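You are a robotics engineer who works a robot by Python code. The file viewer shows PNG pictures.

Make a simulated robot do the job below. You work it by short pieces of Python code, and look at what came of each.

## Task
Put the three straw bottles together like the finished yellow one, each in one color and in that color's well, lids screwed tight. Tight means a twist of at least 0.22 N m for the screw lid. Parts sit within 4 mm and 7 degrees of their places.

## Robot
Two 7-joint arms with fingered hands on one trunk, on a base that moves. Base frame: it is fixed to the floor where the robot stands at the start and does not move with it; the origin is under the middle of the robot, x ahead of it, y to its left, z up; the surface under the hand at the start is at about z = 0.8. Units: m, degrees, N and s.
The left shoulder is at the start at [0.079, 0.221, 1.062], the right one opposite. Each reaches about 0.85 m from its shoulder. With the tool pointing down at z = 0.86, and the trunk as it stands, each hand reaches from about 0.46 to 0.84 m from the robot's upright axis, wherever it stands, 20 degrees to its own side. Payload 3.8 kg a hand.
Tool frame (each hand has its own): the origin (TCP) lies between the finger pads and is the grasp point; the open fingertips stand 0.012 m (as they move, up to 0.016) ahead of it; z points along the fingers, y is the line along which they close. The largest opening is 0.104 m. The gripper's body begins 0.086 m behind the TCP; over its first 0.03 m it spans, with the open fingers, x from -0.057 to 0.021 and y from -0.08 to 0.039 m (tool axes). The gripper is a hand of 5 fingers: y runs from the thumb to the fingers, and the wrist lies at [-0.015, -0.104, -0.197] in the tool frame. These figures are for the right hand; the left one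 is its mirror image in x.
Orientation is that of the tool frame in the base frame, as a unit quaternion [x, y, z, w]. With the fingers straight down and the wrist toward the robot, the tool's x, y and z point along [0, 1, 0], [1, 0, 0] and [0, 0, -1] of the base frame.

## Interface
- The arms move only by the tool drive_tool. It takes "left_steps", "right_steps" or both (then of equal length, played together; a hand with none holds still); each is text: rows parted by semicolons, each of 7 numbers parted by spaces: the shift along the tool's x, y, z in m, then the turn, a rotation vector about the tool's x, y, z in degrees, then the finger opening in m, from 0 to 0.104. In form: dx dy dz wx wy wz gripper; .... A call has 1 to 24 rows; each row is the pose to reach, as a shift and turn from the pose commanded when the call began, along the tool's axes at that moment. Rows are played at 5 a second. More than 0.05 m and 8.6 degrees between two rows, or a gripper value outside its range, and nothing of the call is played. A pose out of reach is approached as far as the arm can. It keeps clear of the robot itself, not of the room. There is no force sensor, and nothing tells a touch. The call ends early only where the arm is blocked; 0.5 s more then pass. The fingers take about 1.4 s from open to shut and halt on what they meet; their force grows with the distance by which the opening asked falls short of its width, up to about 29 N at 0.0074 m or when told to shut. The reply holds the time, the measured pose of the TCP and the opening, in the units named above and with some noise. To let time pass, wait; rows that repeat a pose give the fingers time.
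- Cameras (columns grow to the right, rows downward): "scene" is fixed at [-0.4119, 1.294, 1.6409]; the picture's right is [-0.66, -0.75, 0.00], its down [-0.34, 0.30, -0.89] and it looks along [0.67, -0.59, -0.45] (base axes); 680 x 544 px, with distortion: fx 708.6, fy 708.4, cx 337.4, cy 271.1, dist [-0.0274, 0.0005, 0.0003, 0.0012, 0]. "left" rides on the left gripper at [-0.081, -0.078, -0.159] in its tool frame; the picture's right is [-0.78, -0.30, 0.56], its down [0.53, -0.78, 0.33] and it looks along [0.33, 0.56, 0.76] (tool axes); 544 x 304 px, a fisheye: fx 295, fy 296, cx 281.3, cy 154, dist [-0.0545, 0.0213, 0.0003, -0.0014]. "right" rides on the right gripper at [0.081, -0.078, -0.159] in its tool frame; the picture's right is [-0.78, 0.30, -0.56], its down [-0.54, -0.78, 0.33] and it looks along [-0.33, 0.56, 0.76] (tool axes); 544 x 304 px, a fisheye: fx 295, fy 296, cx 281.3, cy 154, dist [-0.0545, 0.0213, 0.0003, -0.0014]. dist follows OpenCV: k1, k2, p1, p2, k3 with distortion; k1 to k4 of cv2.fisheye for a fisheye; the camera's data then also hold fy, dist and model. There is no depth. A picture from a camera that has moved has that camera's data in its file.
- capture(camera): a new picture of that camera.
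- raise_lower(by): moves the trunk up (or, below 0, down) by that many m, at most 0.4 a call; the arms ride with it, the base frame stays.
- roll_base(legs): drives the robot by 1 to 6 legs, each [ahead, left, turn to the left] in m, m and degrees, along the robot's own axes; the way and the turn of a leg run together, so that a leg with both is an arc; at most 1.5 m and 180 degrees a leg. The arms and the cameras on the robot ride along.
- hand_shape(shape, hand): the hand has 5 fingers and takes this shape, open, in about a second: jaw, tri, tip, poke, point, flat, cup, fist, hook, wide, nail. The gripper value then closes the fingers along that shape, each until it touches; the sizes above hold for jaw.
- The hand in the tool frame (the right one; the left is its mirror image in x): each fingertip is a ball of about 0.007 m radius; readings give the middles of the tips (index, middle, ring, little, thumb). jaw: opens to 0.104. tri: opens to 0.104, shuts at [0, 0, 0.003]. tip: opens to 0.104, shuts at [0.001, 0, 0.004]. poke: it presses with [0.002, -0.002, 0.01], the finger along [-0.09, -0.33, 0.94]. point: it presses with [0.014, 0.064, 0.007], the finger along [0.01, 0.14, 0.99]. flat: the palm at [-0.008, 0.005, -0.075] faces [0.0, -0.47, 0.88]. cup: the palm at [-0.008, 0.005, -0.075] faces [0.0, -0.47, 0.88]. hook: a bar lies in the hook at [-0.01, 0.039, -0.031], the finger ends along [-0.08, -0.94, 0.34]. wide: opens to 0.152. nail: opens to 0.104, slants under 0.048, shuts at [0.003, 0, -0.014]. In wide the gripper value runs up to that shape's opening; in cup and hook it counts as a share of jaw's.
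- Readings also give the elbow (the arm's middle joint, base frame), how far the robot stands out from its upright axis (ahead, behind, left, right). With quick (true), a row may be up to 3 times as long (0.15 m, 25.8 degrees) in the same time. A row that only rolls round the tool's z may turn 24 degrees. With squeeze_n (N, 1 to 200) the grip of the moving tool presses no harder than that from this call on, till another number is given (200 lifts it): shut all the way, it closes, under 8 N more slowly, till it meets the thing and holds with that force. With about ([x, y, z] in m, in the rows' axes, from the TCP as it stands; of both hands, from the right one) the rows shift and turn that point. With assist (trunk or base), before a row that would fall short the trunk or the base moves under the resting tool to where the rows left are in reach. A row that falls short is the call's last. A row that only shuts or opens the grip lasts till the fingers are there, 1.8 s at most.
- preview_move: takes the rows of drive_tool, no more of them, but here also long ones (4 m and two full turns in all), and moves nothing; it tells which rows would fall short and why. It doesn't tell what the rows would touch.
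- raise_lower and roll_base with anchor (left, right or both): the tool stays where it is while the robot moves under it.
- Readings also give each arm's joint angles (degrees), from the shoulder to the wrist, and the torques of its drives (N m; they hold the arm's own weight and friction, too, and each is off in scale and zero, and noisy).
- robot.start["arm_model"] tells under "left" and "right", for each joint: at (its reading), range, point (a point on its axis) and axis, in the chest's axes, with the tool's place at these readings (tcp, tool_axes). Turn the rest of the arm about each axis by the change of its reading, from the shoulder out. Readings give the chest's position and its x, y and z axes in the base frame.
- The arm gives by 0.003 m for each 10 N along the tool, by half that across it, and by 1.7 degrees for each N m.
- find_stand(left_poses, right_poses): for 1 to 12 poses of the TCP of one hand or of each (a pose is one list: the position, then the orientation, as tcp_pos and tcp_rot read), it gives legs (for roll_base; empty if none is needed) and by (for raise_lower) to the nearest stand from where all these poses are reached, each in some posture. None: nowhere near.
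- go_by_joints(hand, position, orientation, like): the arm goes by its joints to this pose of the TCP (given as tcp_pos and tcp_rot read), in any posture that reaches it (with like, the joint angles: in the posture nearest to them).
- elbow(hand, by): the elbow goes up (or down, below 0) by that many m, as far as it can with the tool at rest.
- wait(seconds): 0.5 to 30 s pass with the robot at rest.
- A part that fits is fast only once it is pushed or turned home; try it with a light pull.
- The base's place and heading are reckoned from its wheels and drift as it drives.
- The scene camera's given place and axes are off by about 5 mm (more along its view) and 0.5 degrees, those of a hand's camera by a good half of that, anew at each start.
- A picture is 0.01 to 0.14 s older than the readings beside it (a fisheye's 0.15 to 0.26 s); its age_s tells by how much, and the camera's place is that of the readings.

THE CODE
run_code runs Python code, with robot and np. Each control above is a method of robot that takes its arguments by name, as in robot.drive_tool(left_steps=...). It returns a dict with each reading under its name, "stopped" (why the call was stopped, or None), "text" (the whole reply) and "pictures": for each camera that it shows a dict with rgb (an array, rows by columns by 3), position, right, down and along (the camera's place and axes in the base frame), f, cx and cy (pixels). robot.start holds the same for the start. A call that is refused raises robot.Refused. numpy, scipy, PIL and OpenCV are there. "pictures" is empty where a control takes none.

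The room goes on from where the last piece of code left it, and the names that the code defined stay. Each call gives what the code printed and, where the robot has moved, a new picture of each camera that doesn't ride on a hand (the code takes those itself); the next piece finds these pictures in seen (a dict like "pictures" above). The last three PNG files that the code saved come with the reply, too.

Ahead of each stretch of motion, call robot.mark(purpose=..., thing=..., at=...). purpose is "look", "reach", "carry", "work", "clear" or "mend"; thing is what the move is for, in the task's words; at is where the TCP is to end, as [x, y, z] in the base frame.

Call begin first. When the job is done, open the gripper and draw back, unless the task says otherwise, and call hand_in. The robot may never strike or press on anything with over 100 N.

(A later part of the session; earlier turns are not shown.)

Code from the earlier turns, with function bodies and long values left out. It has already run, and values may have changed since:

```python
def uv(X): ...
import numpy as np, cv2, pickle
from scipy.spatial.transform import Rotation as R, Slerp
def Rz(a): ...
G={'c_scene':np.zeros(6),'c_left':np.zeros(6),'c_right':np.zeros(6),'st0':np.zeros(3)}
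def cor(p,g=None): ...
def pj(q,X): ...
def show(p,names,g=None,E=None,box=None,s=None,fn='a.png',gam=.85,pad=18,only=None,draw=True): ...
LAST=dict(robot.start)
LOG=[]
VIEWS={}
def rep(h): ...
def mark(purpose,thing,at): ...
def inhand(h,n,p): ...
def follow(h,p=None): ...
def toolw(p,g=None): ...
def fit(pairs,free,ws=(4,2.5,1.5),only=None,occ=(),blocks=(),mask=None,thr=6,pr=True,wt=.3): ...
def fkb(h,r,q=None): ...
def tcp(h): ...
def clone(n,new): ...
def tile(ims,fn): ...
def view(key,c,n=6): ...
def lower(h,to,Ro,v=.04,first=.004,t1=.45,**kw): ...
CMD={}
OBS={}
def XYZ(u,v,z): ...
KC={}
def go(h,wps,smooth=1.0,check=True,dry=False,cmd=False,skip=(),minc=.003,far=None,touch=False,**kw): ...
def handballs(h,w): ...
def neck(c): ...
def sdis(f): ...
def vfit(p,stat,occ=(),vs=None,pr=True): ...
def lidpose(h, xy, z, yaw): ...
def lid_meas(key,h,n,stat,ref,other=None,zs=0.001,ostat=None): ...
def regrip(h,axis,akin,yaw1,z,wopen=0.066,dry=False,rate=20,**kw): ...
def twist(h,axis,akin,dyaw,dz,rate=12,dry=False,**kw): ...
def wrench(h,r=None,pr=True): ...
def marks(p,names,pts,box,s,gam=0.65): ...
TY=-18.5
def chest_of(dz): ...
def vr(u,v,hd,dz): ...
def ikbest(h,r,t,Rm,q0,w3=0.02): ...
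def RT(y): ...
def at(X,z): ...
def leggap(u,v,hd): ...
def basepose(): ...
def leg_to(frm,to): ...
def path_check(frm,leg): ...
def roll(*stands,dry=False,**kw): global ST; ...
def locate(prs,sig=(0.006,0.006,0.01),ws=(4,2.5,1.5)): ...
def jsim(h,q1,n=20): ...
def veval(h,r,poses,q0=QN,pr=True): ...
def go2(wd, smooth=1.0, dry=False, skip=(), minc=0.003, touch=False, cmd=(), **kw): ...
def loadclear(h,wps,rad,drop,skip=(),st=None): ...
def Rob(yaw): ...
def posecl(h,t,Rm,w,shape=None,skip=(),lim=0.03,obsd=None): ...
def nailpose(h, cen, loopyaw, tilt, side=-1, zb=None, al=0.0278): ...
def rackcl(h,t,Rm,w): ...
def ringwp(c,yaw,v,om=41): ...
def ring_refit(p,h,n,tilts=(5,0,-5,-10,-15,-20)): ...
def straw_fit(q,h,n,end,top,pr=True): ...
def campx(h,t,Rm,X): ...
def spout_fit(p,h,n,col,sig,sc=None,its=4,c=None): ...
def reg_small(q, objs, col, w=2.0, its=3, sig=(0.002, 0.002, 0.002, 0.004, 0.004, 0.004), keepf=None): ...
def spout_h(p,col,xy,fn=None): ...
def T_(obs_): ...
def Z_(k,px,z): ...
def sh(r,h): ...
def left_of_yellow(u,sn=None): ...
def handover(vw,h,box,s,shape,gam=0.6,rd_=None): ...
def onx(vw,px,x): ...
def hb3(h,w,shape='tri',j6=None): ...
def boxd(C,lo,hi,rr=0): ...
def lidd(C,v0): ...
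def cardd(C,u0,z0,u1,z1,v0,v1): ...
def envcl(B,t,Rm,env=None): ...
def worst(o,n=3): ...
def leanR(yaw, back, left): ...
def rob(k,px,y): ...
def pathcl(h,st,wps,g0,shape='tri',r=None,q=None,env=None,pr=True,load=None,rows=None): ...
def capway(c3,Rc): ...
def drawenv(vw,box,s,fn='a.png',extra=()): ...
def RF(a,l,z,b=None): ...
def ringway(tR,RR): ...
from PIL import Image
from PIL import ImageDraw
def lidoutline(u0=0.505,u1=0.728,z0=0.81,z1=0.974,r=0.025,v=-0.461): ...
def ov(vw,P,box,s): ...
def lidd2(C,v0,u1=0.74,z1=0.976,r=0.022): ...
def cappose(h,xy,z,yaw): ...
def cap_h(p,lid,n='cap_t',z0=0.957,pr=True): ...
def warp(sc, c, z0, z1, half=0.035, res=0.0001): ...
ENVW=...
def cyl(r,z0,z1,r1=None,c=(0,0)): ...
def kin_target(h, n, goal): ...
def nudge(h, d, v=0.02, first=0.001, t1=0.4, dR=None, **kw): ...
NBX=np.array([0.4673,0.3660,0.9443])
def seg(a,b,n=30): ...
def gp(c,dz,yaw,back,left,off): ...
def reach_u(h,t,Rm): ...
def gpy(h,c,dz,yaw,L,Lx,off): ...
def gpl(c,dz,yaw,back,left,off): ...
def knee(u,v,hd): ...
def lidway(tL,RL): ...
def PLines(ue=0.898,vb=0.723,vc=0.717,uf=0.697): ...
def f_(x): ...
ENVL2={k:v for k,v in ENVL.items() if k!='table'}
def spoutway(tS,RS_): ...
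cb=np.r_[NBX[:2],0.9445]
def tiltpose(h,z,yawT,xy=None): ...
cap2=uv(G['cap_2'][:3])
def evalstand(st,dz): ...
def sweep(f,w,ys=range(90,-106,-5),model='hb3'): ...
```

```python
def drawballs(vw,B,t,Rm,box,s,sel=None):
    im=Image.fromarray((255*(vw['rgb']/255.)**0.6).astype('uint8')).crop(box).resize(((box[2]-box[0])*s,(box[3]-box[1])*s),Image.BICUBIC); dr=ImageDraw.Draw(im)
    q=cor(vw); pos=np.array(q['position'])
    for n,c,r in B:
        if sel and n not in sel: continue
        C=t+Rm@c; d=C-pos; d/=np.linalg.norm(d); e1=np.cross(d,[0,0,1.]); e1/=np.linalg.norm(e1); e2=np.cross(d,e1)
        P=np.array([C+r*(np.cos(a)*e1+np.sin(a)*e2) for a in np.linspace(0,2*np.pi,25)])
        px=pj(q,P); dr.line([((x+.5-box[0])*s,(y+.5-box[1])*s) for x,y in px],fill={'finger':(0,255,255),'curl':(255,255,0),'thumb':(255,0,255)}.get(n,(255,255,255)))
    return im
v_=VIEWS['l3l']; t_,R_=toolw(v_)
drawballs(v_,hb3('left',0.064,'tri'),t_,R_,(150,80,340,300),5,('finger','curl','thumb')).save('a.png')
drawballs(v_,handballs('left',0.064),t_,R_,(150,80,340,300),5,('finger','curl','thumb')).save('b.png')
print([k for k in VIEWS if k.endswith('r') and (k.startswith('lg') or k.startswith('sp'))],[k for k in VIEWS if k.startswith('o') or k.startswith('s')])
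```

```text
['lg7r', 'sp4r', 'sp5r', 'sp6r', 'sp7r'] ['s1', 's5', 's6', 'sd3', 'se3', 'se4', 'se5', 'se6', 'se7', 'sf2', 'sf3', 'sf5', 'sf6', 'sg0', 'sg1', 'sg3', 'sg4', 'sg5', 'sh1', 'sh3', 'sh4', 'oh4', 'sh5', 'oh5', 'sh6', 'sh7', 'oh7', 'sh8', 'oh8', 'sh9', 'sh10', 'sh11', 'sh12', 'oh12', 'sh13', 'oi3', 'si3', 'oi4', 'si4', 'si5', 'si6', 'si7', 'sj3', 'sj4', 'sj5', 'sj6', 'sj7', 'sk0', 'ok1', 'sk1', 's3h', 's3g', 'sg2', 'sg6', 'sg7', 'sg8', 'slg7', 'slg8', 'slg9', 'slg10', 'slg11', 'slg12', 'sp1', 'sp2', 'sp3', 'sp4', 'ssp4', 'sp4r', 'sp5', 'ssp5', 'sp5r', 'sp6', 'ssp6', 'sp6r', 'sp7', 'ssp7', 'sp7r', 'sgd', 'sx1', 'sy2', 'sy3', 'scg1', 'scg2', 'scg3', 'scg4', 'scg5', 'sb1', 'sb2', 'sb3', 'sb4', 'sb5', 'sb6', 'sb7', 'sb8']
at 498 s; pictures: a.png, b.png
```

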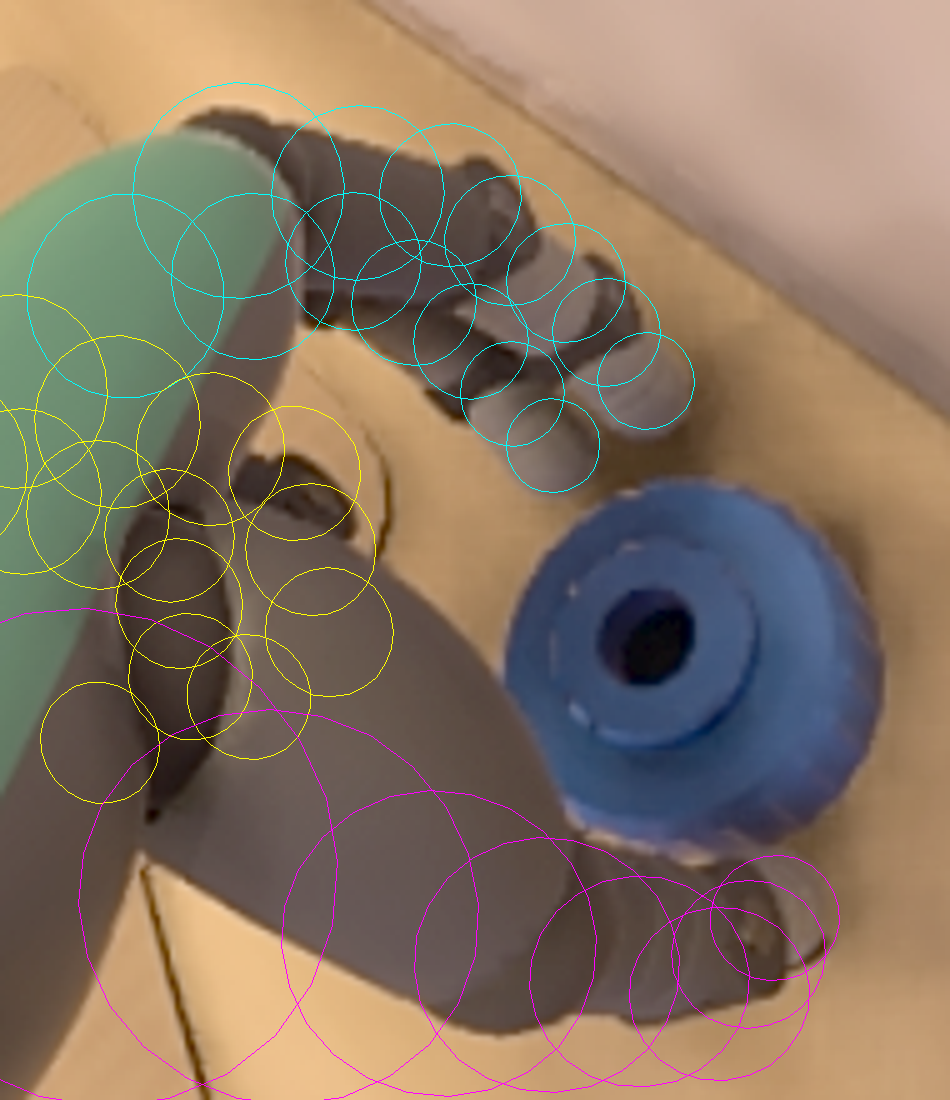

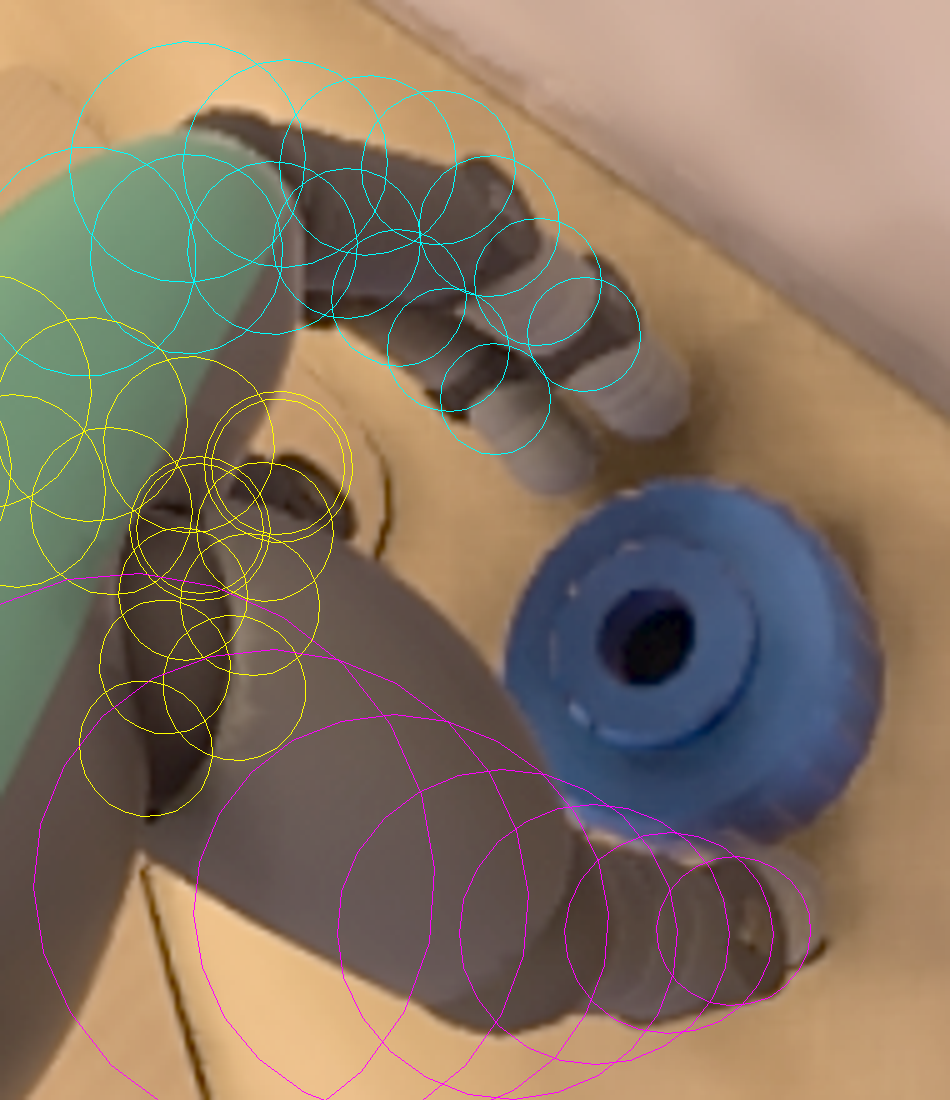

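```python
t0,R0=tcp('right'); hd=basepose()[2]; W2=(-0.04,0.11,20)
Rtr=lidpose('right',[0,0],1.0,TY+hd-20)[1]
wr=[(t0+XYZ(-0.001,0.003,0.025),R0,None,0.07),(t0+XYZ(-0.018,0.018,0.08),R0,None,0.14),(t0+XYZ(-0.13,0.08,0.2),Rz(25)@R0,None,0.2,38),(RF(0.46,-0.25,1.06),Rtr,None,0.2,38)]
c,e,sim=pathcl('right',(t0,R0),wr,0.0,'tri',env=dict(ENVL2,**ENVW),load=0.012)
print(loadclear('right',wr,0.012,0.014,skip=('spout_b',)))
roll(W2,dry=True); roll((-0.05,0.8,28),W2,dry=True)
if c>=12 and e<0.002:
    mark('carry','blue spout',wr[-1][0])
    r=go('right',wr,skip=('wall','box','card'))
    p=view('p6r','right',12); p.pop('hm',None); follow('right',p)
    pts=spout_fit(p,'right','spout_bh','b',[0.002,0.002,0.0008,0,0.05,0.05])
    marks(p,['spout_bh'],pts,(245,165,315,230),12)
```

```text
19 rows [(13, 'box', 'curl', 0), (14, 'wall', 'cam', 0), (46, 'card', 'curl', 6), (81, 'cap_rr', 'elbow', 13)] q [ 144.   81. -111.  137.   69.  -79.   80.] elbow [0.403 0.66  1.159] ikerr 0.0001
load clearance {'box': np.float64(0.054), 'card': np.float64(0.06), 'wall': np.float64(0.036)}
None
leg [ -0.462  -0.756 -17.514] gaps (legs, table edge) [-0.007  0.022]
leg [-0.147 -0.134 -9.514] gaps (legs, table edge) [0.042 0.038]
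leg [-0.272 -0.635 -8.   ] gaps (legs, table edge) [0.066 0.077]
   clear: {} elbow end [0.592 0.485 1.159] q [ 144.   81. -111.  137.   69.  -79.   80.] ikerr 0.0001
right t=503.6 tcp [0.8309 0.8553 1.0573] yaw -1.00 tilt [ 9.05 11.42] grip 0.0139 q [134.5, 81.6, -101.3, 137.6, 68.0, -80.1, 79.8] tq [7.72, -5.02, 6.42, -2.83, -0.87, 0.52, 0.05]
   actual-aim uvz mm [-1.2  1.3 -2.7] deg [-0.04 -0.11  0.  ] | actual-cmd [-1.2  1.3 -2.7] [-0.04 -0.11  0.  ] elbow [0.5958, 0.4861, 1.1533]
spout_bh [0.8349 0.8567 1.0445] [ 2.1196 -1.1205] sd [0.65 0.24 0.75 0.   0.59 1.07] npts 51
in hand spout_bh [-0.0013  0.0019  0.0133] yaw 87.24 axis [9.36 7.96]
at 504 s; pictures: scene, tmp.png
```

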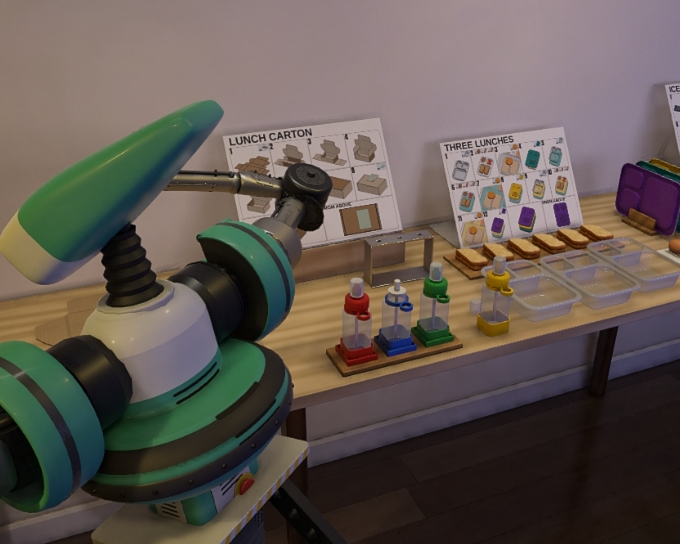

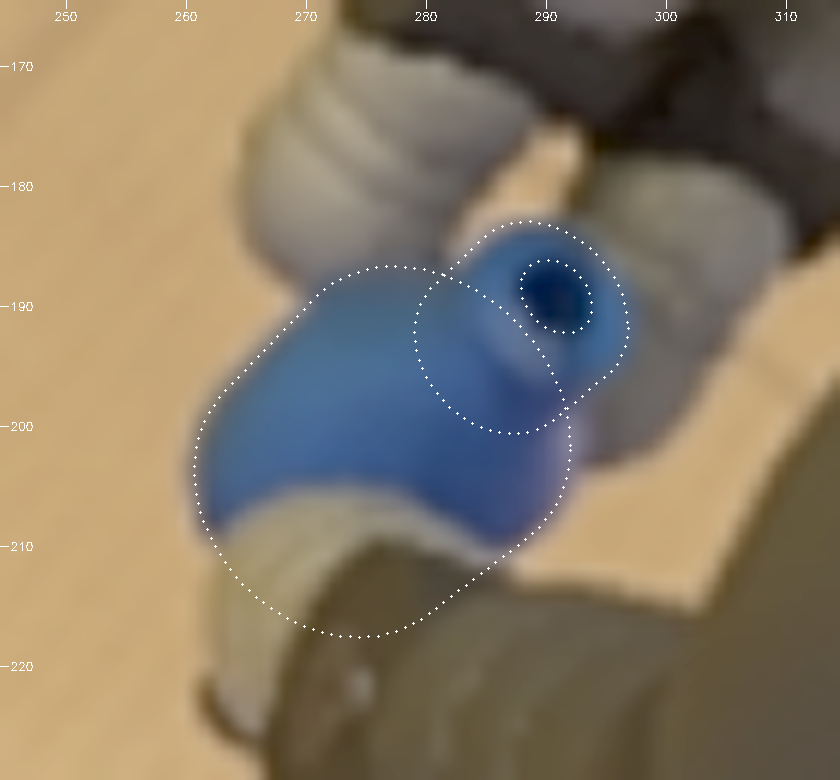

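```python
roll((-0.075,0.8,28),W2,dry=True)
mark('carry','blue lid',at(NBX,0.945))
r=roll((-0.075,0.8,28),W2)
rep('left');rep('right')
pl_=view('w3l','left',8); pr_=view('w3r','right',8)
names=['well_r','well_b','well_g','lid_g2','lid_r2','ring_g2','ring_b2','straw_b','ring_r4','lid_y','boot_y','cap_2']
show(pl_,names,box=(0,0,544,304),s=2,fn='a.png'); show(pr_,names,box=(0,0,544,304),s=2,fn='b.png')
```

```text
leg [-0.168 -0.12  -9.514] gaps (legs, table edge) [0.051 0.038]
leg [-0.249 -0.645 -8.   ] gaps (legs, table edge) [0.091 0.086]
leg [-0.168 -0.12  -9.514] gaps (legs, table edge) [0.051 0.038]
leg [-0.249 -0.645 -8.   ] gaps (legs, table edge) [0.091 0.086]
now at [-0.037  0.118 19.914] clock 510.0 None
left t=510.0 tcp [0.4386 0.5168 1.062 ] yaw 62.90 tilt [10.8  -4.92] grip 0.0379 q [98.0, 85.8, -62.5, 127.5, 65.1, -105.8, 96.7] tq [7.39, 0.37, 6.27, -1.19, -0.74, 0.17, 0.0]
right t=510.0 tcp [ 0.4698 -0.1105  1.0572] yaw -18.27 tilt [11.94  8.24] grip 0.0137 q [134.5, 81.6, -101.3, 137.6, 68.0, -80.1, 79.8] tq [7.87, -4.68, 6.94, -2.54, -0.89, 0.45, -0.01]
at 510 s; pictures: scene, a.png, b.png
```

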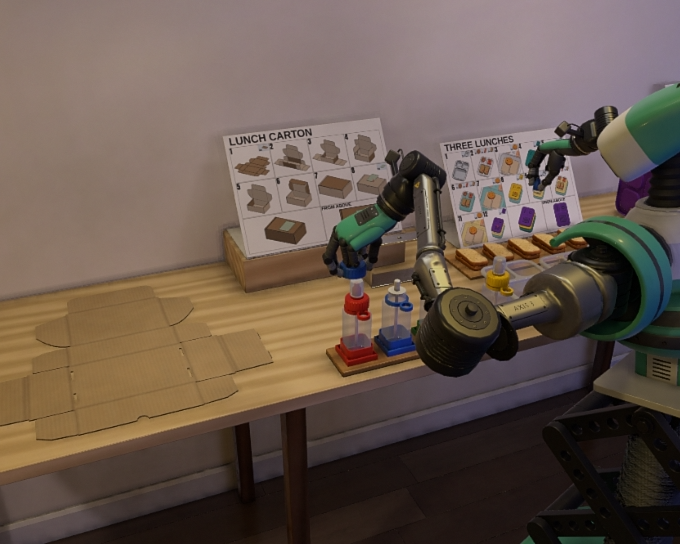

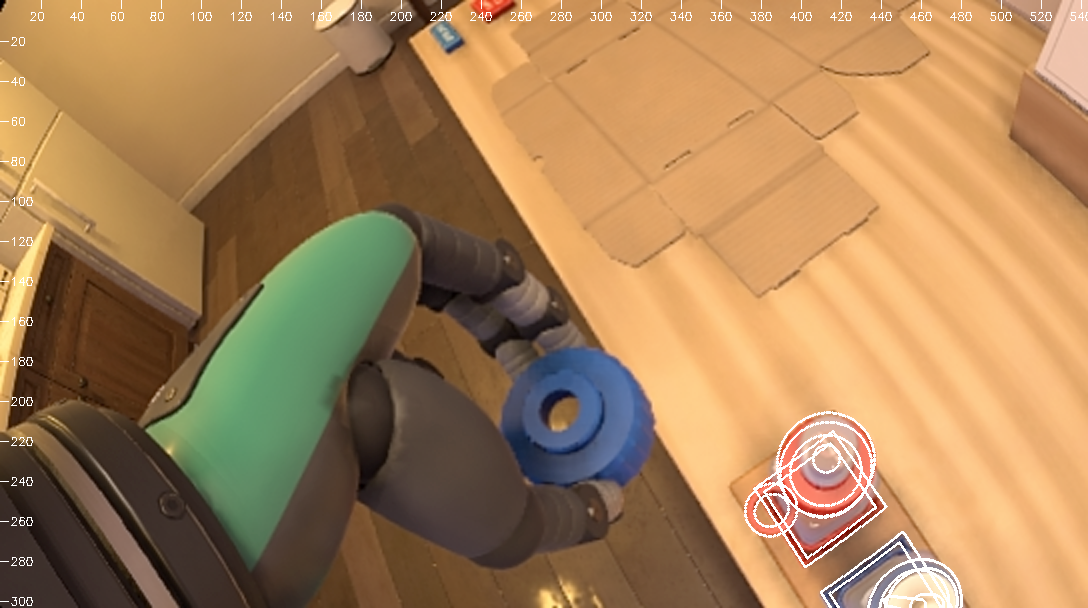

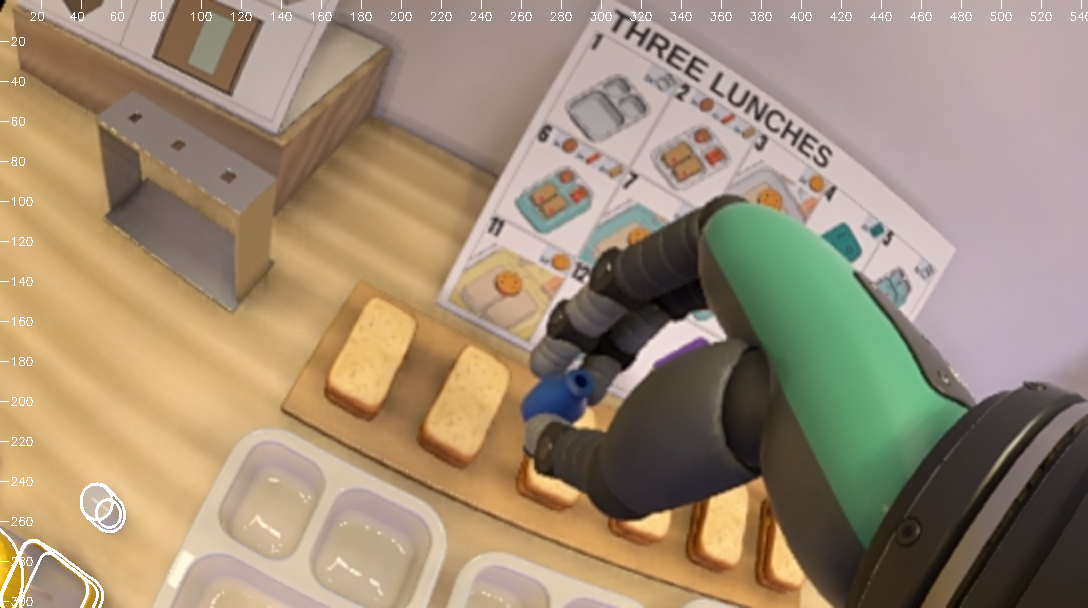

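```python
E=locate([(pl_,['well_r','well_b','lid_r2','ring_r4']),(pr_,['cap_2'])],sig=(0.006,0.006,0.012))
E=locate([(pl_,['well_r','well_b','lid_r2','ring_r4']),(pr_,['cap_2'])])
KC.pop('left',None);KC.pop('right',None); print(basepose())
show(pl_,['well_r','well_b','lid_r2','ring_r4','straw_b','ring_b2'],E=E,box=(360,195,500,304),s=7,fn='a.png')
p=dict(pl_); p.pop('hm',None); follow('left',p)
E=fit([(p,['lid_bh'])],{'lid_bh':(None,[0.002,0.002,0.001,0,0.03,0.03])},ws=(3,2,1.5),wt=0.1,thr=4); inhand('left','lid_bh',p)
t0,R0=tcp('left'); q0=np.array(LAST['left_joint angles'],float); print(LAST['left_elbow'])
tH,RH=lidpose('left',G['straw_b'][:2],0.972,TY+88)
wps=[(at(tH,1.045)+XYZ(-0.01,0.02,0),RH,None,0.13),(tH,RH,None,0.08)]
for j3 in (-62,-90,-105,-112):
    qq=q0.copy(); qq[2]=j3
    q,e=ikbest('left',LAST,t0,R0,qq,w3=1.0); pt=fkb('left',LAST,q)[3]
    print(j3,q.round(0),round(e,2),'elbow',pt[3].round(3))
    c,e,sim=pathcl('left',(t0,R0),wps,0.0,'tri',q=q,env=ENVW,load=0.04)
print(sdis(lid_meas))
```

```text
med res 0.369 n 581
st8 [0.0053 0.0055 0.0139] [0.0003 0.0005 0.0009]
med res 0.363 n 577
st8 [0.0053 0.0055 0.0138] [0.0003 0.0005 0.0009]
(np.float64(-0.03772094017245232), np.float64(0.11920731683530718), np.float64(19.79277576567331))
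med res 0.187 n 144
lid_bh [0.4396 0.5153 1.0469] [15.93  0.91  0.51] moved [ 0.1 -0.3  0.3] sd [0.22 0.36 0.56] [0.   0.63 0.69]
in hand lid_bh [ 0.0019 -0.0019  0.0151] yaw -46.13 axis [-12.7   -0.02]
[0.0981, 0.6304, 1.1296]
-62 [  97.   86.  -62.  127.   65. -106.   97.] 0.0 elbow [0.1   0.629 1.131]
   12 rows [(26, 'cap_rr', 'finger', 11), (35, 'cap_gg', 'thumb', 12), (36, 'bottle_r_lid', 'finger', 12), (41, 'bottle_g_lid', 'thumb', 12)] q [ 100.   58.  -79.  127.   60. -115.  132.] elbow [0.035 0.625 1.124] ikerr 0.0246
-90 [ 125.   86.  -90.  127.   66. -104.   97.] 0.0 elbow [0.096 0.629 1.14 ]
   12 rows [(26, 'cap_rr', 'finger', 11), (35, 'cap_gg', 'thumb', 12), (36, 'bottle_r_lid', 'finger', 12), (41, 'bottle_g_lid', 'thumb', 12)] q [ 113.   58.  -93.  127.   65. -111.  135.] elbow [0.029 0.624 1.157] ikerr 0.0001
-105 [ 139.   86. -105.  127.   67. -103.   98.] 0.0 elbow [0.094 0.629 1.144]
   12 rows [(26, 'cap_rr', 'finger', 11), (35, 'cap_gg', 'thumb', 12), (36, 'bottle_r_lid', 'finger', 12), (41, 'bottle_g_lid', 'thumb', 12)] q [ 126.   57. -107.  127.   70. -105.  137.] elbow [0.023 0.618 1.192] ikerr 0.0001
-112 [ 146.   86. -112.  127.   67. -103.   98.] 0.0 elbow [0.093 0.629 1.146]
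   12 rows [(26, 'cap_rr', 'finger', 11), (35, 'cap_gg', 'thumb', 12), (36, 'bottle_r_lid', 'finger', 12), (41, 'bottle_g_lid', 'thumb', 12)] q [ 133.   56. -114.  127.   73. -102.  138.] elbow [0.021 0.614 1.21 ] ikerr 0.0001
view LOAD_FAST_LOAD_FAST:key, h call2 ->p view #'s' key op+ #'scene' call2 STORE_FAST_LOAD_FAST:sc, p n BUILD_LIST:1 BUILD_TUPLE:2 LOAD_FAST_LOAD_FAST:sc, n BUILD_LIST:1 BUILD_TUPLE:2 BUILD_LIST:2 ->prs follow LOAD_FAST_LOAD_FAST:h, p call2 POP_TOP: vfit LOAD_FAST_LOAD_FAST:p, stat n BUILD_LIST:1 #0 BUILD_LIST:0 #(0.0008, 0.0008, 0.0005, 0.001, 0.001, 0.001) LIST_EXTEND:1 BUILD_TUPLE:2 #('occ', 'vs') CALL_KW:4 POP_TOP: follow LOAD_FAST_LOAD_FAST:h, p call2 POP_TOP: other TO_BOOL: POP_JUMP_IF_FALSE:to L1 view #'o' key op+ other call2 STORE_FAST_LOAD_FAST:po, po .pop|self #'hm' #None call2 POP_TOP: vfit LOAD_FAST_LOAD_FAST:po, ostat #0 BUILD_LIST:0 #(0.001, 0.001, 0.001, 0.003, 0.003, 0.003) LIST_EXTEND:1 BUILD_TUPLE:2 #False #('vs', 'pr') CALL_KW:4 POP_TOP: prs .append|self LOAD_FAST_LOAD_FAST:po, n BUILD_LIST:1 BUILD_TUPLE:2 call1 POP_TOP: fit LOAD_FAST_LOAD_FAST:prs, n #None #0.002 #0.002 zs #0 #0.04 #0.04 BUILD_LIST:6 BUILD_TUPLE:2 BUILD_MAP:1 #(3, 2, 1.2) #0.1 #('ws', 'wt') CALL_KW:4 ->E inhand LOAD_FAST_LOAD_FAST:h, n p call3 POP_TOP: print #'off' G n [] #None #3 BINARY_SLICE: G ref [] #None #3 BINARY_SLICE: op- #1000 op* .round|self #1 call1 #'z %.4f' G n [] #2 [] op% call3 POP_TOP: pj cor p call1 G n [] #None #None #3 BUILD_SLICE:2 BUILD_TUPLE:2 [] call2 #0 [] .round|self call0 .astype|self int call1 ->c pj cor sc call1 G n [] #None #None #3 BUILD_SLICE:2 BUILD_TUPLE:2 [] call2 #0 [] .round|self call0 .astype|self int call1 ->cs show LOAD_FAST_LOAD_FAST:p, n BUILD_LIST:1 E GET_ITER: LOAD_FAST_AND_CLEAR:e SWAP:2 BUILD_LIST:0 SWAP:2 GET_ITER: FOR_ITER:to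 L6 STORE_FAST_LOAD_FAST:e, e #0 [] p IS_OP:0 POP_JUMP_IF_TRUE:to L5 JUMP_BACKWARD:to L3 e LIST_APPEND:2 JUMP_BACKWARD:to L3 END_FOR: POP_TOP: SWAP:2 ->e c #0 [] #55 op- c #1 [] #55 op- c #0 [] #55 op+ c #1 [] #55 op+ BUILD_TUPLE:4 #6.5 #'a.png' #0.7 #('E', 'box', 's', 'fn', 'gam') CALL_KW:7 ->a show LOAD_FAST_LOAD_FAST:sc, n BUILD_LIST:1 cs #0 [] #28 op- cs #1 [] #30 op- cs #0 [] #28 op+ cs #1 [] #30 op+ BUILD_TUPLE:4 #12 #'a.png' #False #('box', 's', 'fn', 'draw') CALL_KW:6 ->b tile a b BUILD_LIST:2 #'a.png' call2 POP_TOP: p RETURN_VALUE: SWAP:2 POP_TOP: SWAP:2 ->e RERAISE:0
at 510 s; pictures: a.png
```

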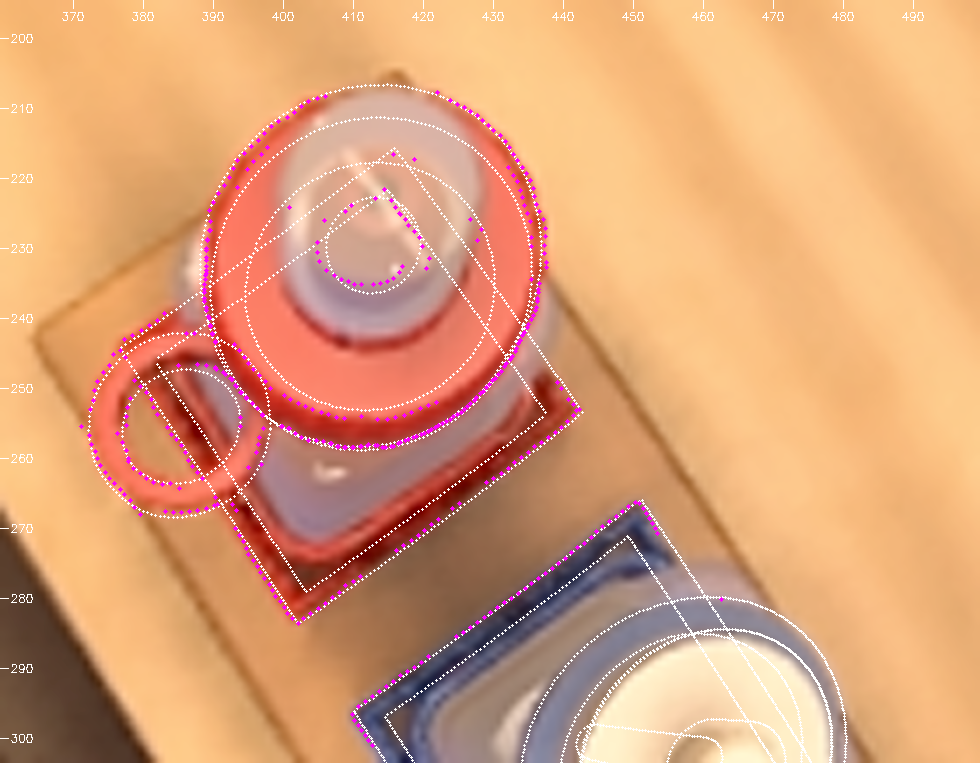

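```python
tH,RH=lidpose('left',G['straw_b'][:2],0.979,TY+88)
wps=[(at(tH,1.045)+XYZ(-0.01,0.025,0),RH,None,0.12),(tH,RH,None,0.07)]
print(loadclear('left',wps,0.025,0.016,skip=('straw_b',)))
mark('carry','blue lid',at(NBX,0.953))
r=go('left',wps,skip=('straw_b','bottle_b'))
STB=['well_r','well_b','well_g','lid_r2','lid_g2','ring_r4','ring_g2']
p=lid_meas('lb1','left','lid_bh',STB,'straw_b')
show(p,STB+['straw_b','ring_b2'],box=(170,90,480,304),s=4,fn='b.png')
```

```text
load clearance {'bottle_r_lid': np.float64(0.044), 'cap_rr': np.float64(0.04), 'bottle_b': np.float64(0.058), 'bottle_b_neck': np.float64(0.034), 'bottle_g_neck': np.float64(0.059), 'bottle_g_lid': np.float64(0.048), 'spout_gg': np.float64(0.059), 'cap_gg': np.float64(0.055), 'ring_b_loop': np.float64(0.049)}
None
   clear: {} elbow end [0.232 0.572 1.128] q [ 101.   58.  -79.  127.   61. -115.  131.] ikerr 0.0233
left t=512.9 tcp [0.4673 0.3705 0.9924] yaw 70.10 tilt [12.12 -4.33] grip 0.0379 q [115.6, 58.2, -95.4, 127.3, 66.4, -110.0, 135.0] tq [11.23, -1.39, 6.53, -1.09, -0.64, -0.36, -0.04]
   actual-aim uvz mm [-0.4  0.8 -1.8] deg [ 0.07 -0.17 -0.11] | actual-cmd [-0.4  0.8 -1.8] [ 0.07 -0.17 -0.11] elbow [0.2243, 0.5728, 1.1642]
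med res 0.234 n 231
v_lb1 [ 1.3 -1.   0.1] [-0.   -0.05  0.02] sd [0.3 0.4 0.4] [0.05 0.05 0.05]
med res 0.245 n 108
lid_bh [0.4695 0.3669 0.9776] [23.25 -0.04 -0.6 ] moved [-0.  -0.2  0.3] sd [0.3  0.4  0.57] [0.   0.81 0.87]
in hand lid_bh [ 0.0018 -0.0021  0.0148] yaw -46.18 axis [-12.35  -0.13]
off [ 1.3 -0.4 31.1] z 0.9776
at 513 s; pictures: scene, a.png, b.png
```

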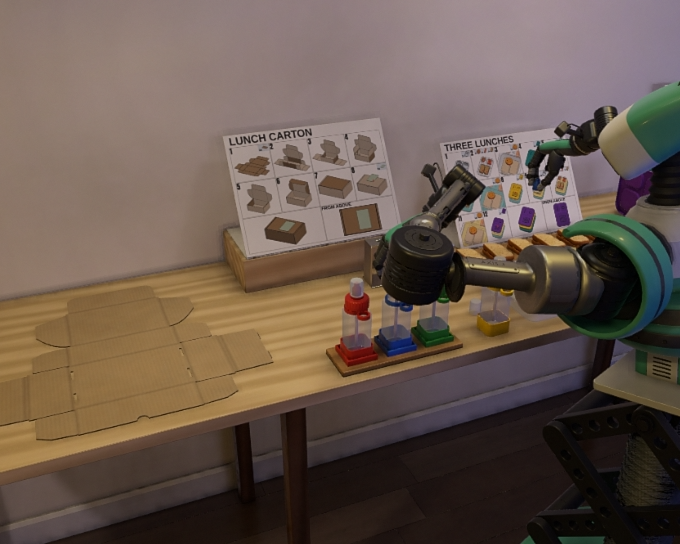

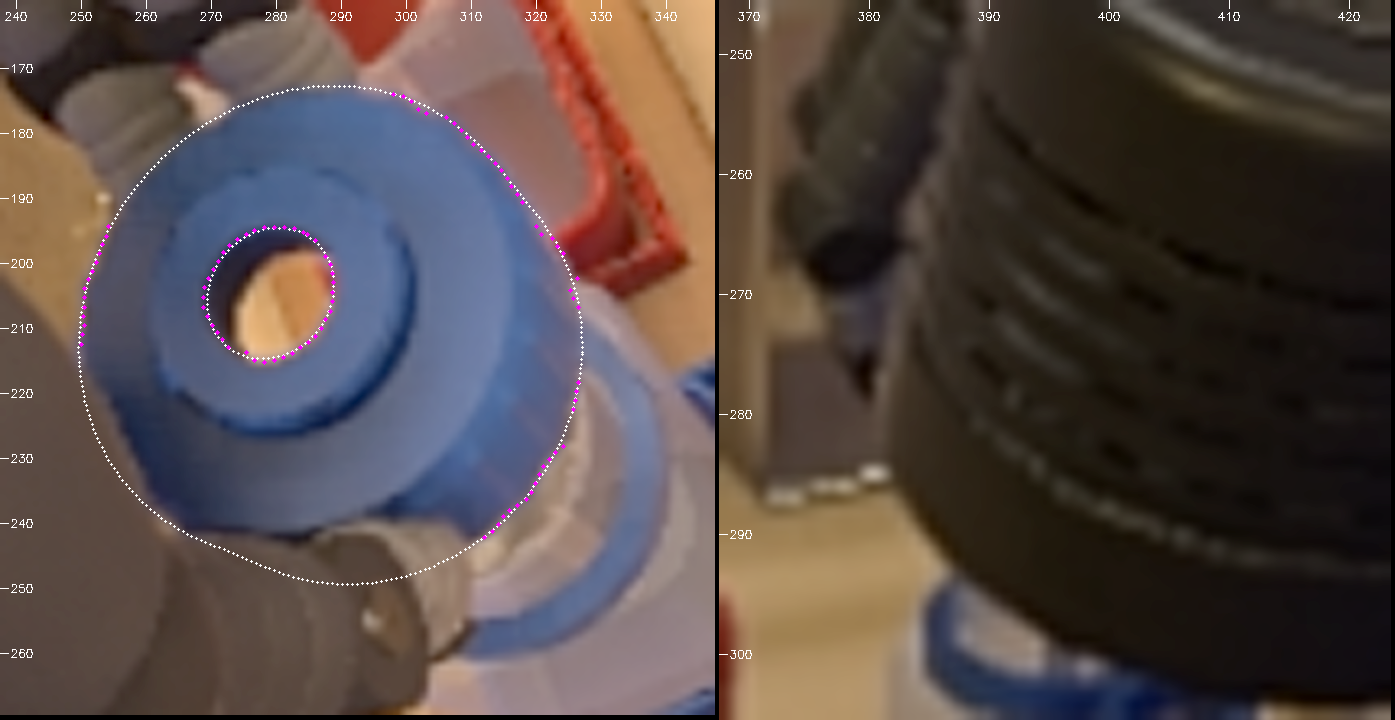

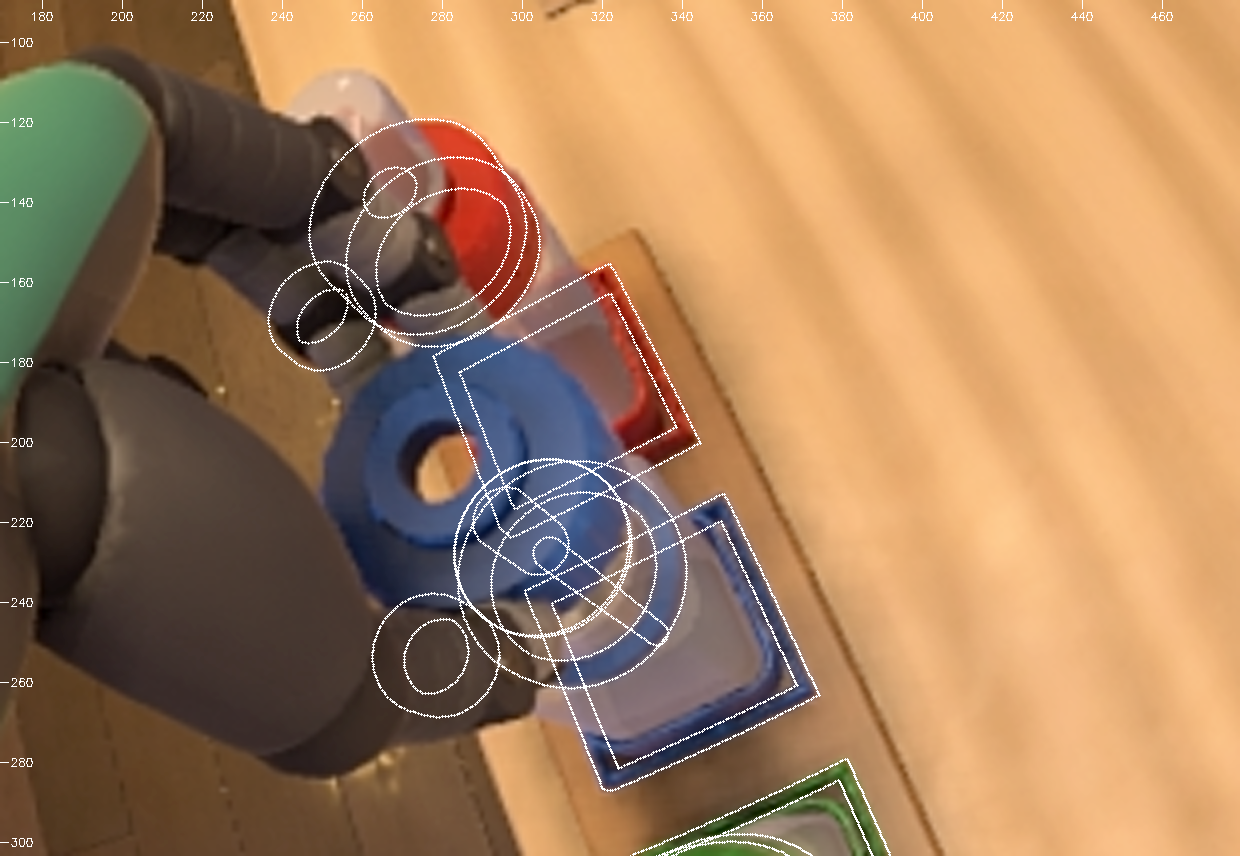

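```python
v_=VIEWS['sb8']; v_.pop('hm',None)
vfit(v_,['well_r','well_b','well_g','lid_g2','lid_r2','ring_g2'])
print('before',G['straw_b'][:3],G['ring_b2'][:4],neck('b'))
clone('straw_b','straw_t'); clone('ring_b2','ring_t')
E=fit([(v_,['straw_t','ring_t'])],{'straw_t':(None,[0.002,0.002,0.0002,0,0.002,0.002]),'ring_t':(None,[0.002,0.002,0.0002,0.1,0.002,0.002])},ws=(2.5,2,1.5),wt=0.1,thr=3,only={'straw':['top'],'ring':['out','lout','lin']})
show(v_,['straw_t','ring_t'],E=E,fn='a.png',pad=8)
clone('straw_b','straw_u'); clone('ring_b2','ring_u'); clone('bottle_b','bottle_u')
p.pop('hm',None)
E=fit([(p,['straw_u','ring_u','bottle_u'])],{'straw_u':(None,[0.002,0.002,0.0002,0,0.002,0.002]),'ring_u':(None,[0.002,0.002,0.0002,0.002,0.002,0.002]),'bottle_u':(None,[0.001,0.001,0.0002,0.02,0.004,0.004])},ws=(2.5,2,1.5),wt=0.1,thr=3,only={'straw':['disk'],'ring':['out','in']},occ=['lid_bh'],mask=lambda u,*a:(u[:,0]>313))
show(p,['straw_u','ring_u','bottle_u'],E=E,box=(290,190,380,290),s=10,fn='b.png')
```

```text
med res 0.335 n 706
v_sb8 [-0.3 -0.4 -0.1] [-0.03 -0.05  0.06] sd [0.3 0.3 0.3] [0.04 0.04 0.04]
before [0.4682 0.3673 0.9465] [0.4676 0.366  0.9215 2.935 ] [0.4675 0.3666 0.9442]
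med res 0.137 n 333
straw_t [0.4672 0.3676 0.9465] [ 0.   -0.06  0.05] moved [-1.   0.3  0. ] sd [0.19 0.23 0.2 ] [0.   0.11 0.11]
ring_t [0.4676 0.3671 0.9215] [167.95  -0.25   0.2 ] moved [0. 1. 0.] sd [0.12 0.17 0.2 ] [0.42 0.11 0.11]
med res 0.253 n 291
straw_u [0.4694 0.3675 0.9465] [ 0.   -0.06  0.05] moved [ 1.2  0.2 -0. ] sd [0.65 0.33 0.2 ] [0.   0.11 0.11]
ring_u [0.4675 0.3661 0.9215] [168.17  -0.24   0.2 ] moved [-0.   0.1 -0. ] sd [0.22 0.16 0.2 ] [0.11 0.11 0.11]
bottle_u [0.4674 0.3663 0.8157] [-18.59  -0.26  -0.03] moved [-0.3  0.4  0. ] sd [0.22 0.26 0.2 ] [0.65 0.15 0.15]
at 513 s; pictures: a.png, b.png
```

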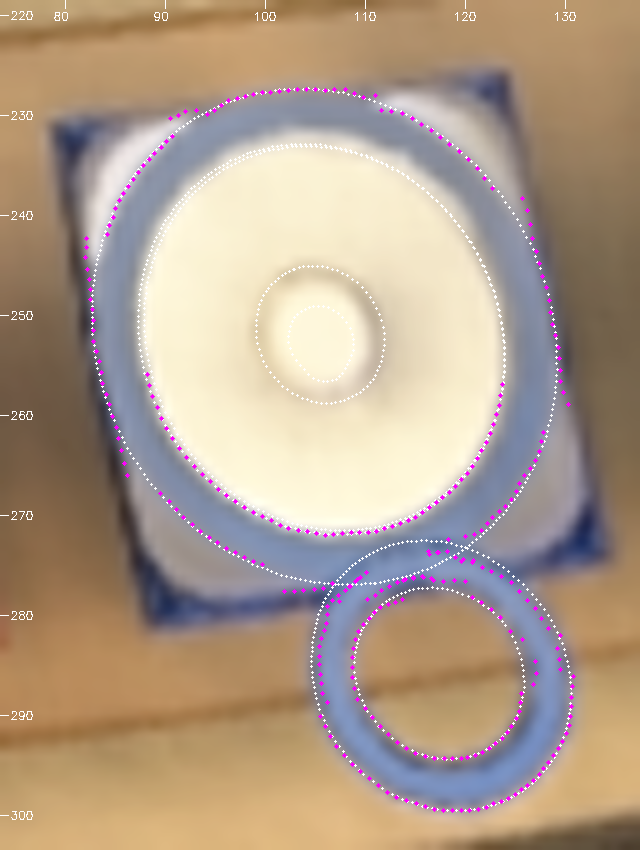

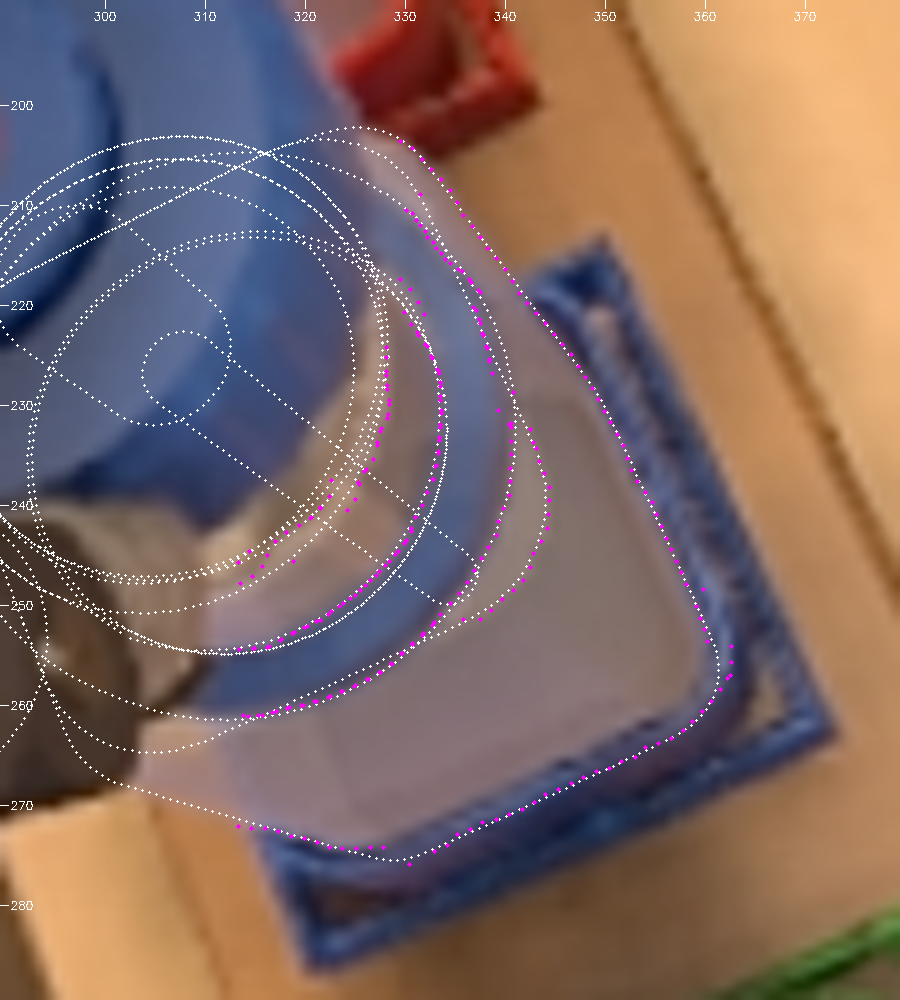

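```python
G['straw_b'][:2]=[0.4679,0.3671]; AXB=np.array([0.4675,0.3666])
Rl=Rz(np.degrees(G['lid_bh'][3]))
to=kin_target('left','lid_bh',np.r_[G['straw_b'][:2],0.9545])
r=lower('left',to,Rl,v=0.04,first=0.006,skip=('straw_b','bottle_b'))
def lid_meas2(key,n,stat,ref,zs=0.0006):
    p=view(key,'left',8); follow('left',p)
    vfit(p,stat,occ=[n],vs=(0,[0.0015,0.0015,0.0005,0.001,0.001,0.001])); follow('left',p)
    q=dict(p); q.pop('hm',None)
    E=fit([(p,[n])],{n:(None,[0.002,0.002,zs,0,0.04,0.04])},ws=(3,2,1.2),wt=0.1)
    inhand('left',n,p); print('off',((G[n][:3]-G[ref][:3])*1e3).round(1),'z %.4f'%G[n][2])
    a=show(p,[n,ref],E=E,box=(235,160,355,280),s=7,fn='a.png',gam=0.7); b=show(p,[],box=(235,160,355,280),s=7,fn='a.png',gam=0.7,draw=False); tile([a,b],'a.png')
    return p
p=lid_meas2('lb2','lid_bh',STB,'straw_b')
```

```text
clear: {'bottle_r_lid': (28, 'finger', 7), 'cap_rr': (22, 'finger', 7)} elbow end [0.226 0.574 1.158] q [ 112.   58.  -96.  128.   64. -109.  136.] ikerr 0.0001
left t=514.4 tcp [0.4657 0.3701 0.97  ] yaw 70.10 tilt [11.32 -4.42] grip 0.0379 q [113.0, 58.4, -96.7, 127.8, 64.4, -108.6, 136.2] tq [11.25, -0.82, 6.51, -1.06, -0.68, -0.31, -0.07]
   actual-aim uvz mm [-1.6 -0.   0.7] deg [-0.17  0.21 -0.  ] | actual-cmd [-0.1 -0.1 -0.3] [-0.14  0.04 -0.08] elbow [0.226, 0.5747, 1.1602]
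med res 0.247 n 265
v_lb2 [ 1.2 -1.3  0.1] [ 0.   -0.02  0.01] sd [0.3 0.4 0.5] [0.05 0.06 0.05]
med res 0.170 n 97
lid_bh [0.4675 0.3662 0.9553] [23.25 -0.36  0.27] moved [-0.  0. -0.] sd [0.35 0.37 0.49] [0.   0.78 0.97]
in hand lid_bh [ 0.0018 -0.0021  0.0148] yaw -46.16 axis [-12.29   0.12]
off [-0.4 -0.9  8.8] z 0.9553
at 514 s; pictures: scene, a.png
```

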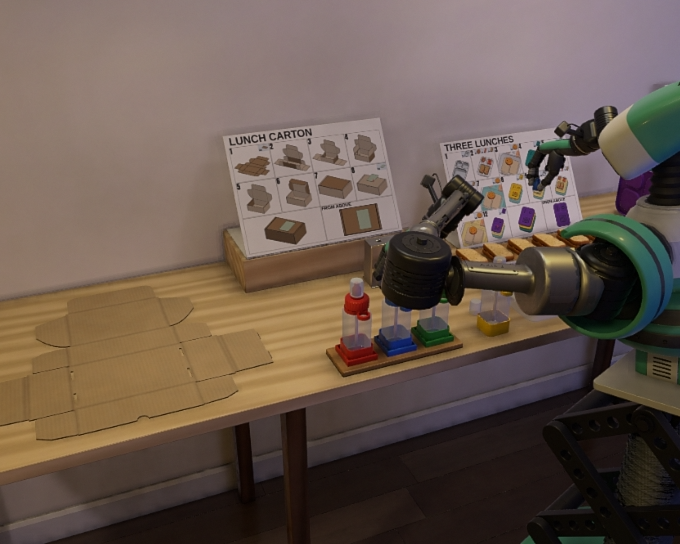

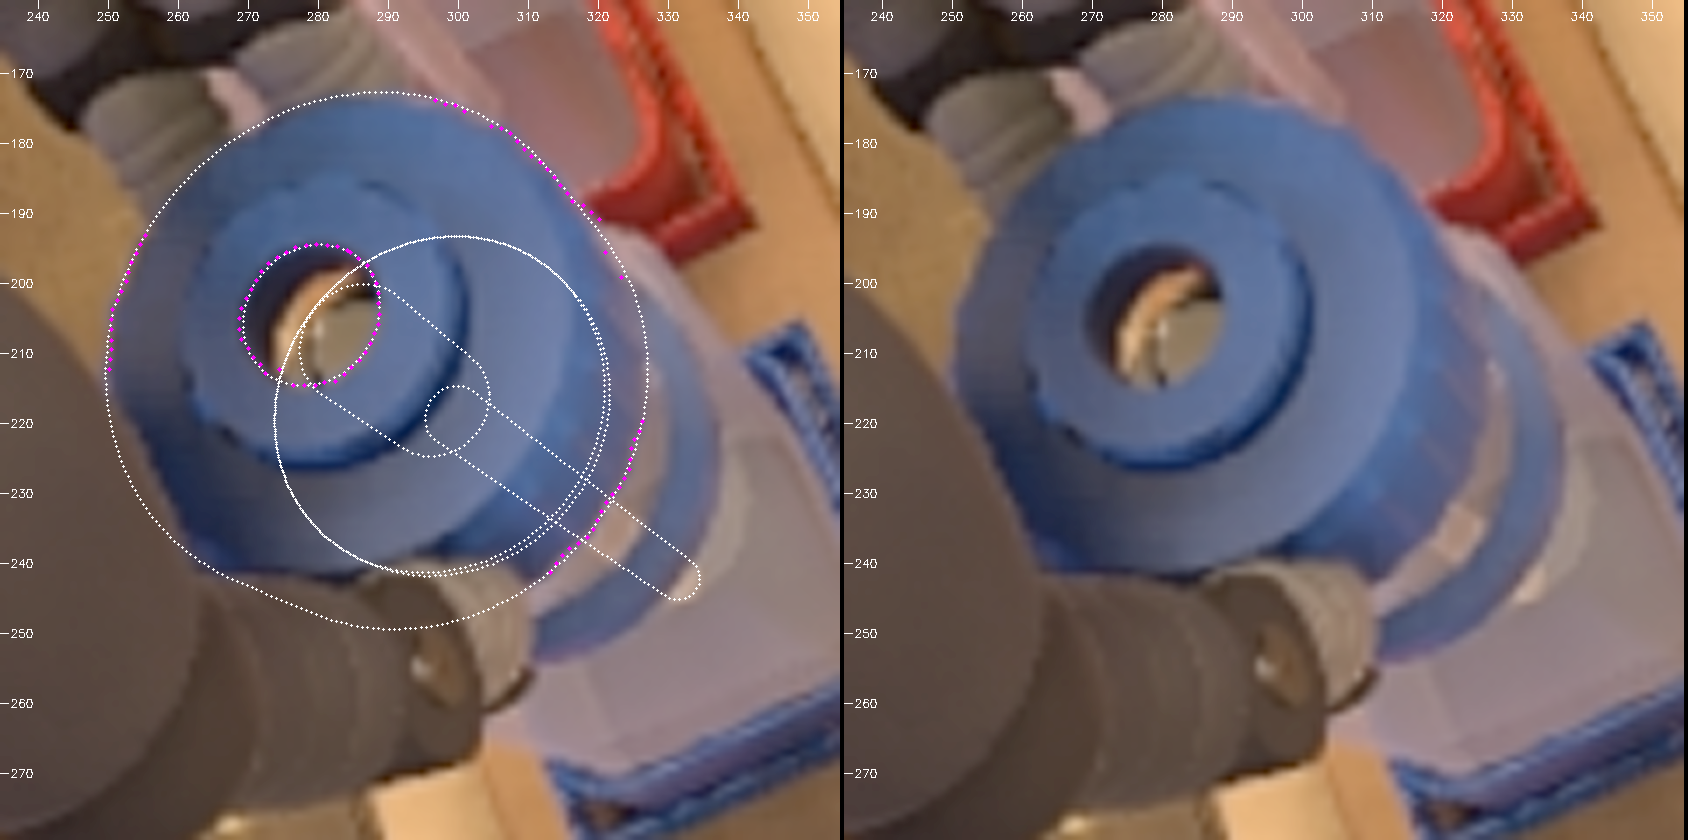

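```python
t,Rm=CMD['left']; c=G['lid_bh'][:3].copy()
d1=np.r_[G['straw_b'][:2],0.9505]-c; d2=np.r_[AXB+[0.0001,0.0001],0.946]-c; d3=np.r_[AXB,0.9385]-c
w0=wrench('left')
r=go('left',[(t+d1,Rm,None,0.012),(t+d2,Rm,None,0.015),(t+d3,Rm,None,0.018)],cmd=True,skip=('straw_b','bottle_b','ring_b'),touch=True)
wrench('left')
p=lid_meas2('lb3','lid_bh',STB,'straw_b')
```

```text
F [-0.5 -1.4  0.8] M [ 0.18 -0.01  0.15] sdMz 0.12 d [-0.69  0.65 -0.22 -0.23 -0.01  0.03 -0.06]
   clear: {'bottle_r_lid': (20, 'finger', 8), 'cap_rr': (14, 'finger', 8), 'bottle_g_lid': (27, 'thumb', 8), 'cap_gg': (28, 'thumb', 8)} elbow end [0.227 0.575 1.152] q [ 110.   58.  -97.  128.   61. -107.  137.] ikerr 0.0004
left t=516.3 tcp [0.4657 0.3709 0.9572] yaw 70.16 tilt [11.63 -4.6 ] grip 0.0382 q [111.4, 58.8, -97.4, 128.1, 62.6, -107.4, 137.0] tq [7.16, -1.27, 3.71, -0.04, 0.09, 0.06, -0.13]
   actual-aim uvz mm [-1.7  0.4  4.6] deg [-0.27 -0.15  0.06] | actual-cmd [-0.1  0.4  3.7] [-0.19 -0.33  0.02] elbow [0.2236, 0.5763, 1.1542]
F [0.  0.  9.9] M [-0.08  0.32  0.11] sdMz 0.12 d [-4.77  0.08 -3.03  0.63  0.76  0.4  -0.12]
med res 0.222 n 262
v_lb3 [ 1.3 -1.3  0.2] [ 0.   -0.02  0.01] sd [0.3 0.4 0.4] [0.05 0.06 0.05]
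med res 0.189 n 66
lid_bh [0.4679 0.3673 0.9426] [23.31 -1.39 -1.02] moved [0.2 0.4 0.1] sd [0.33 0.45 0.52] [0.   0.94 1.  ]
in hand lid_bh [ 0.0017 -0.0016  0.0147] yaw -46.25 axis [-11.12   0.57]
off [ 0.   0.2 -3.8] z 0.9426
at 516 s; pictures: scene, a.png
```

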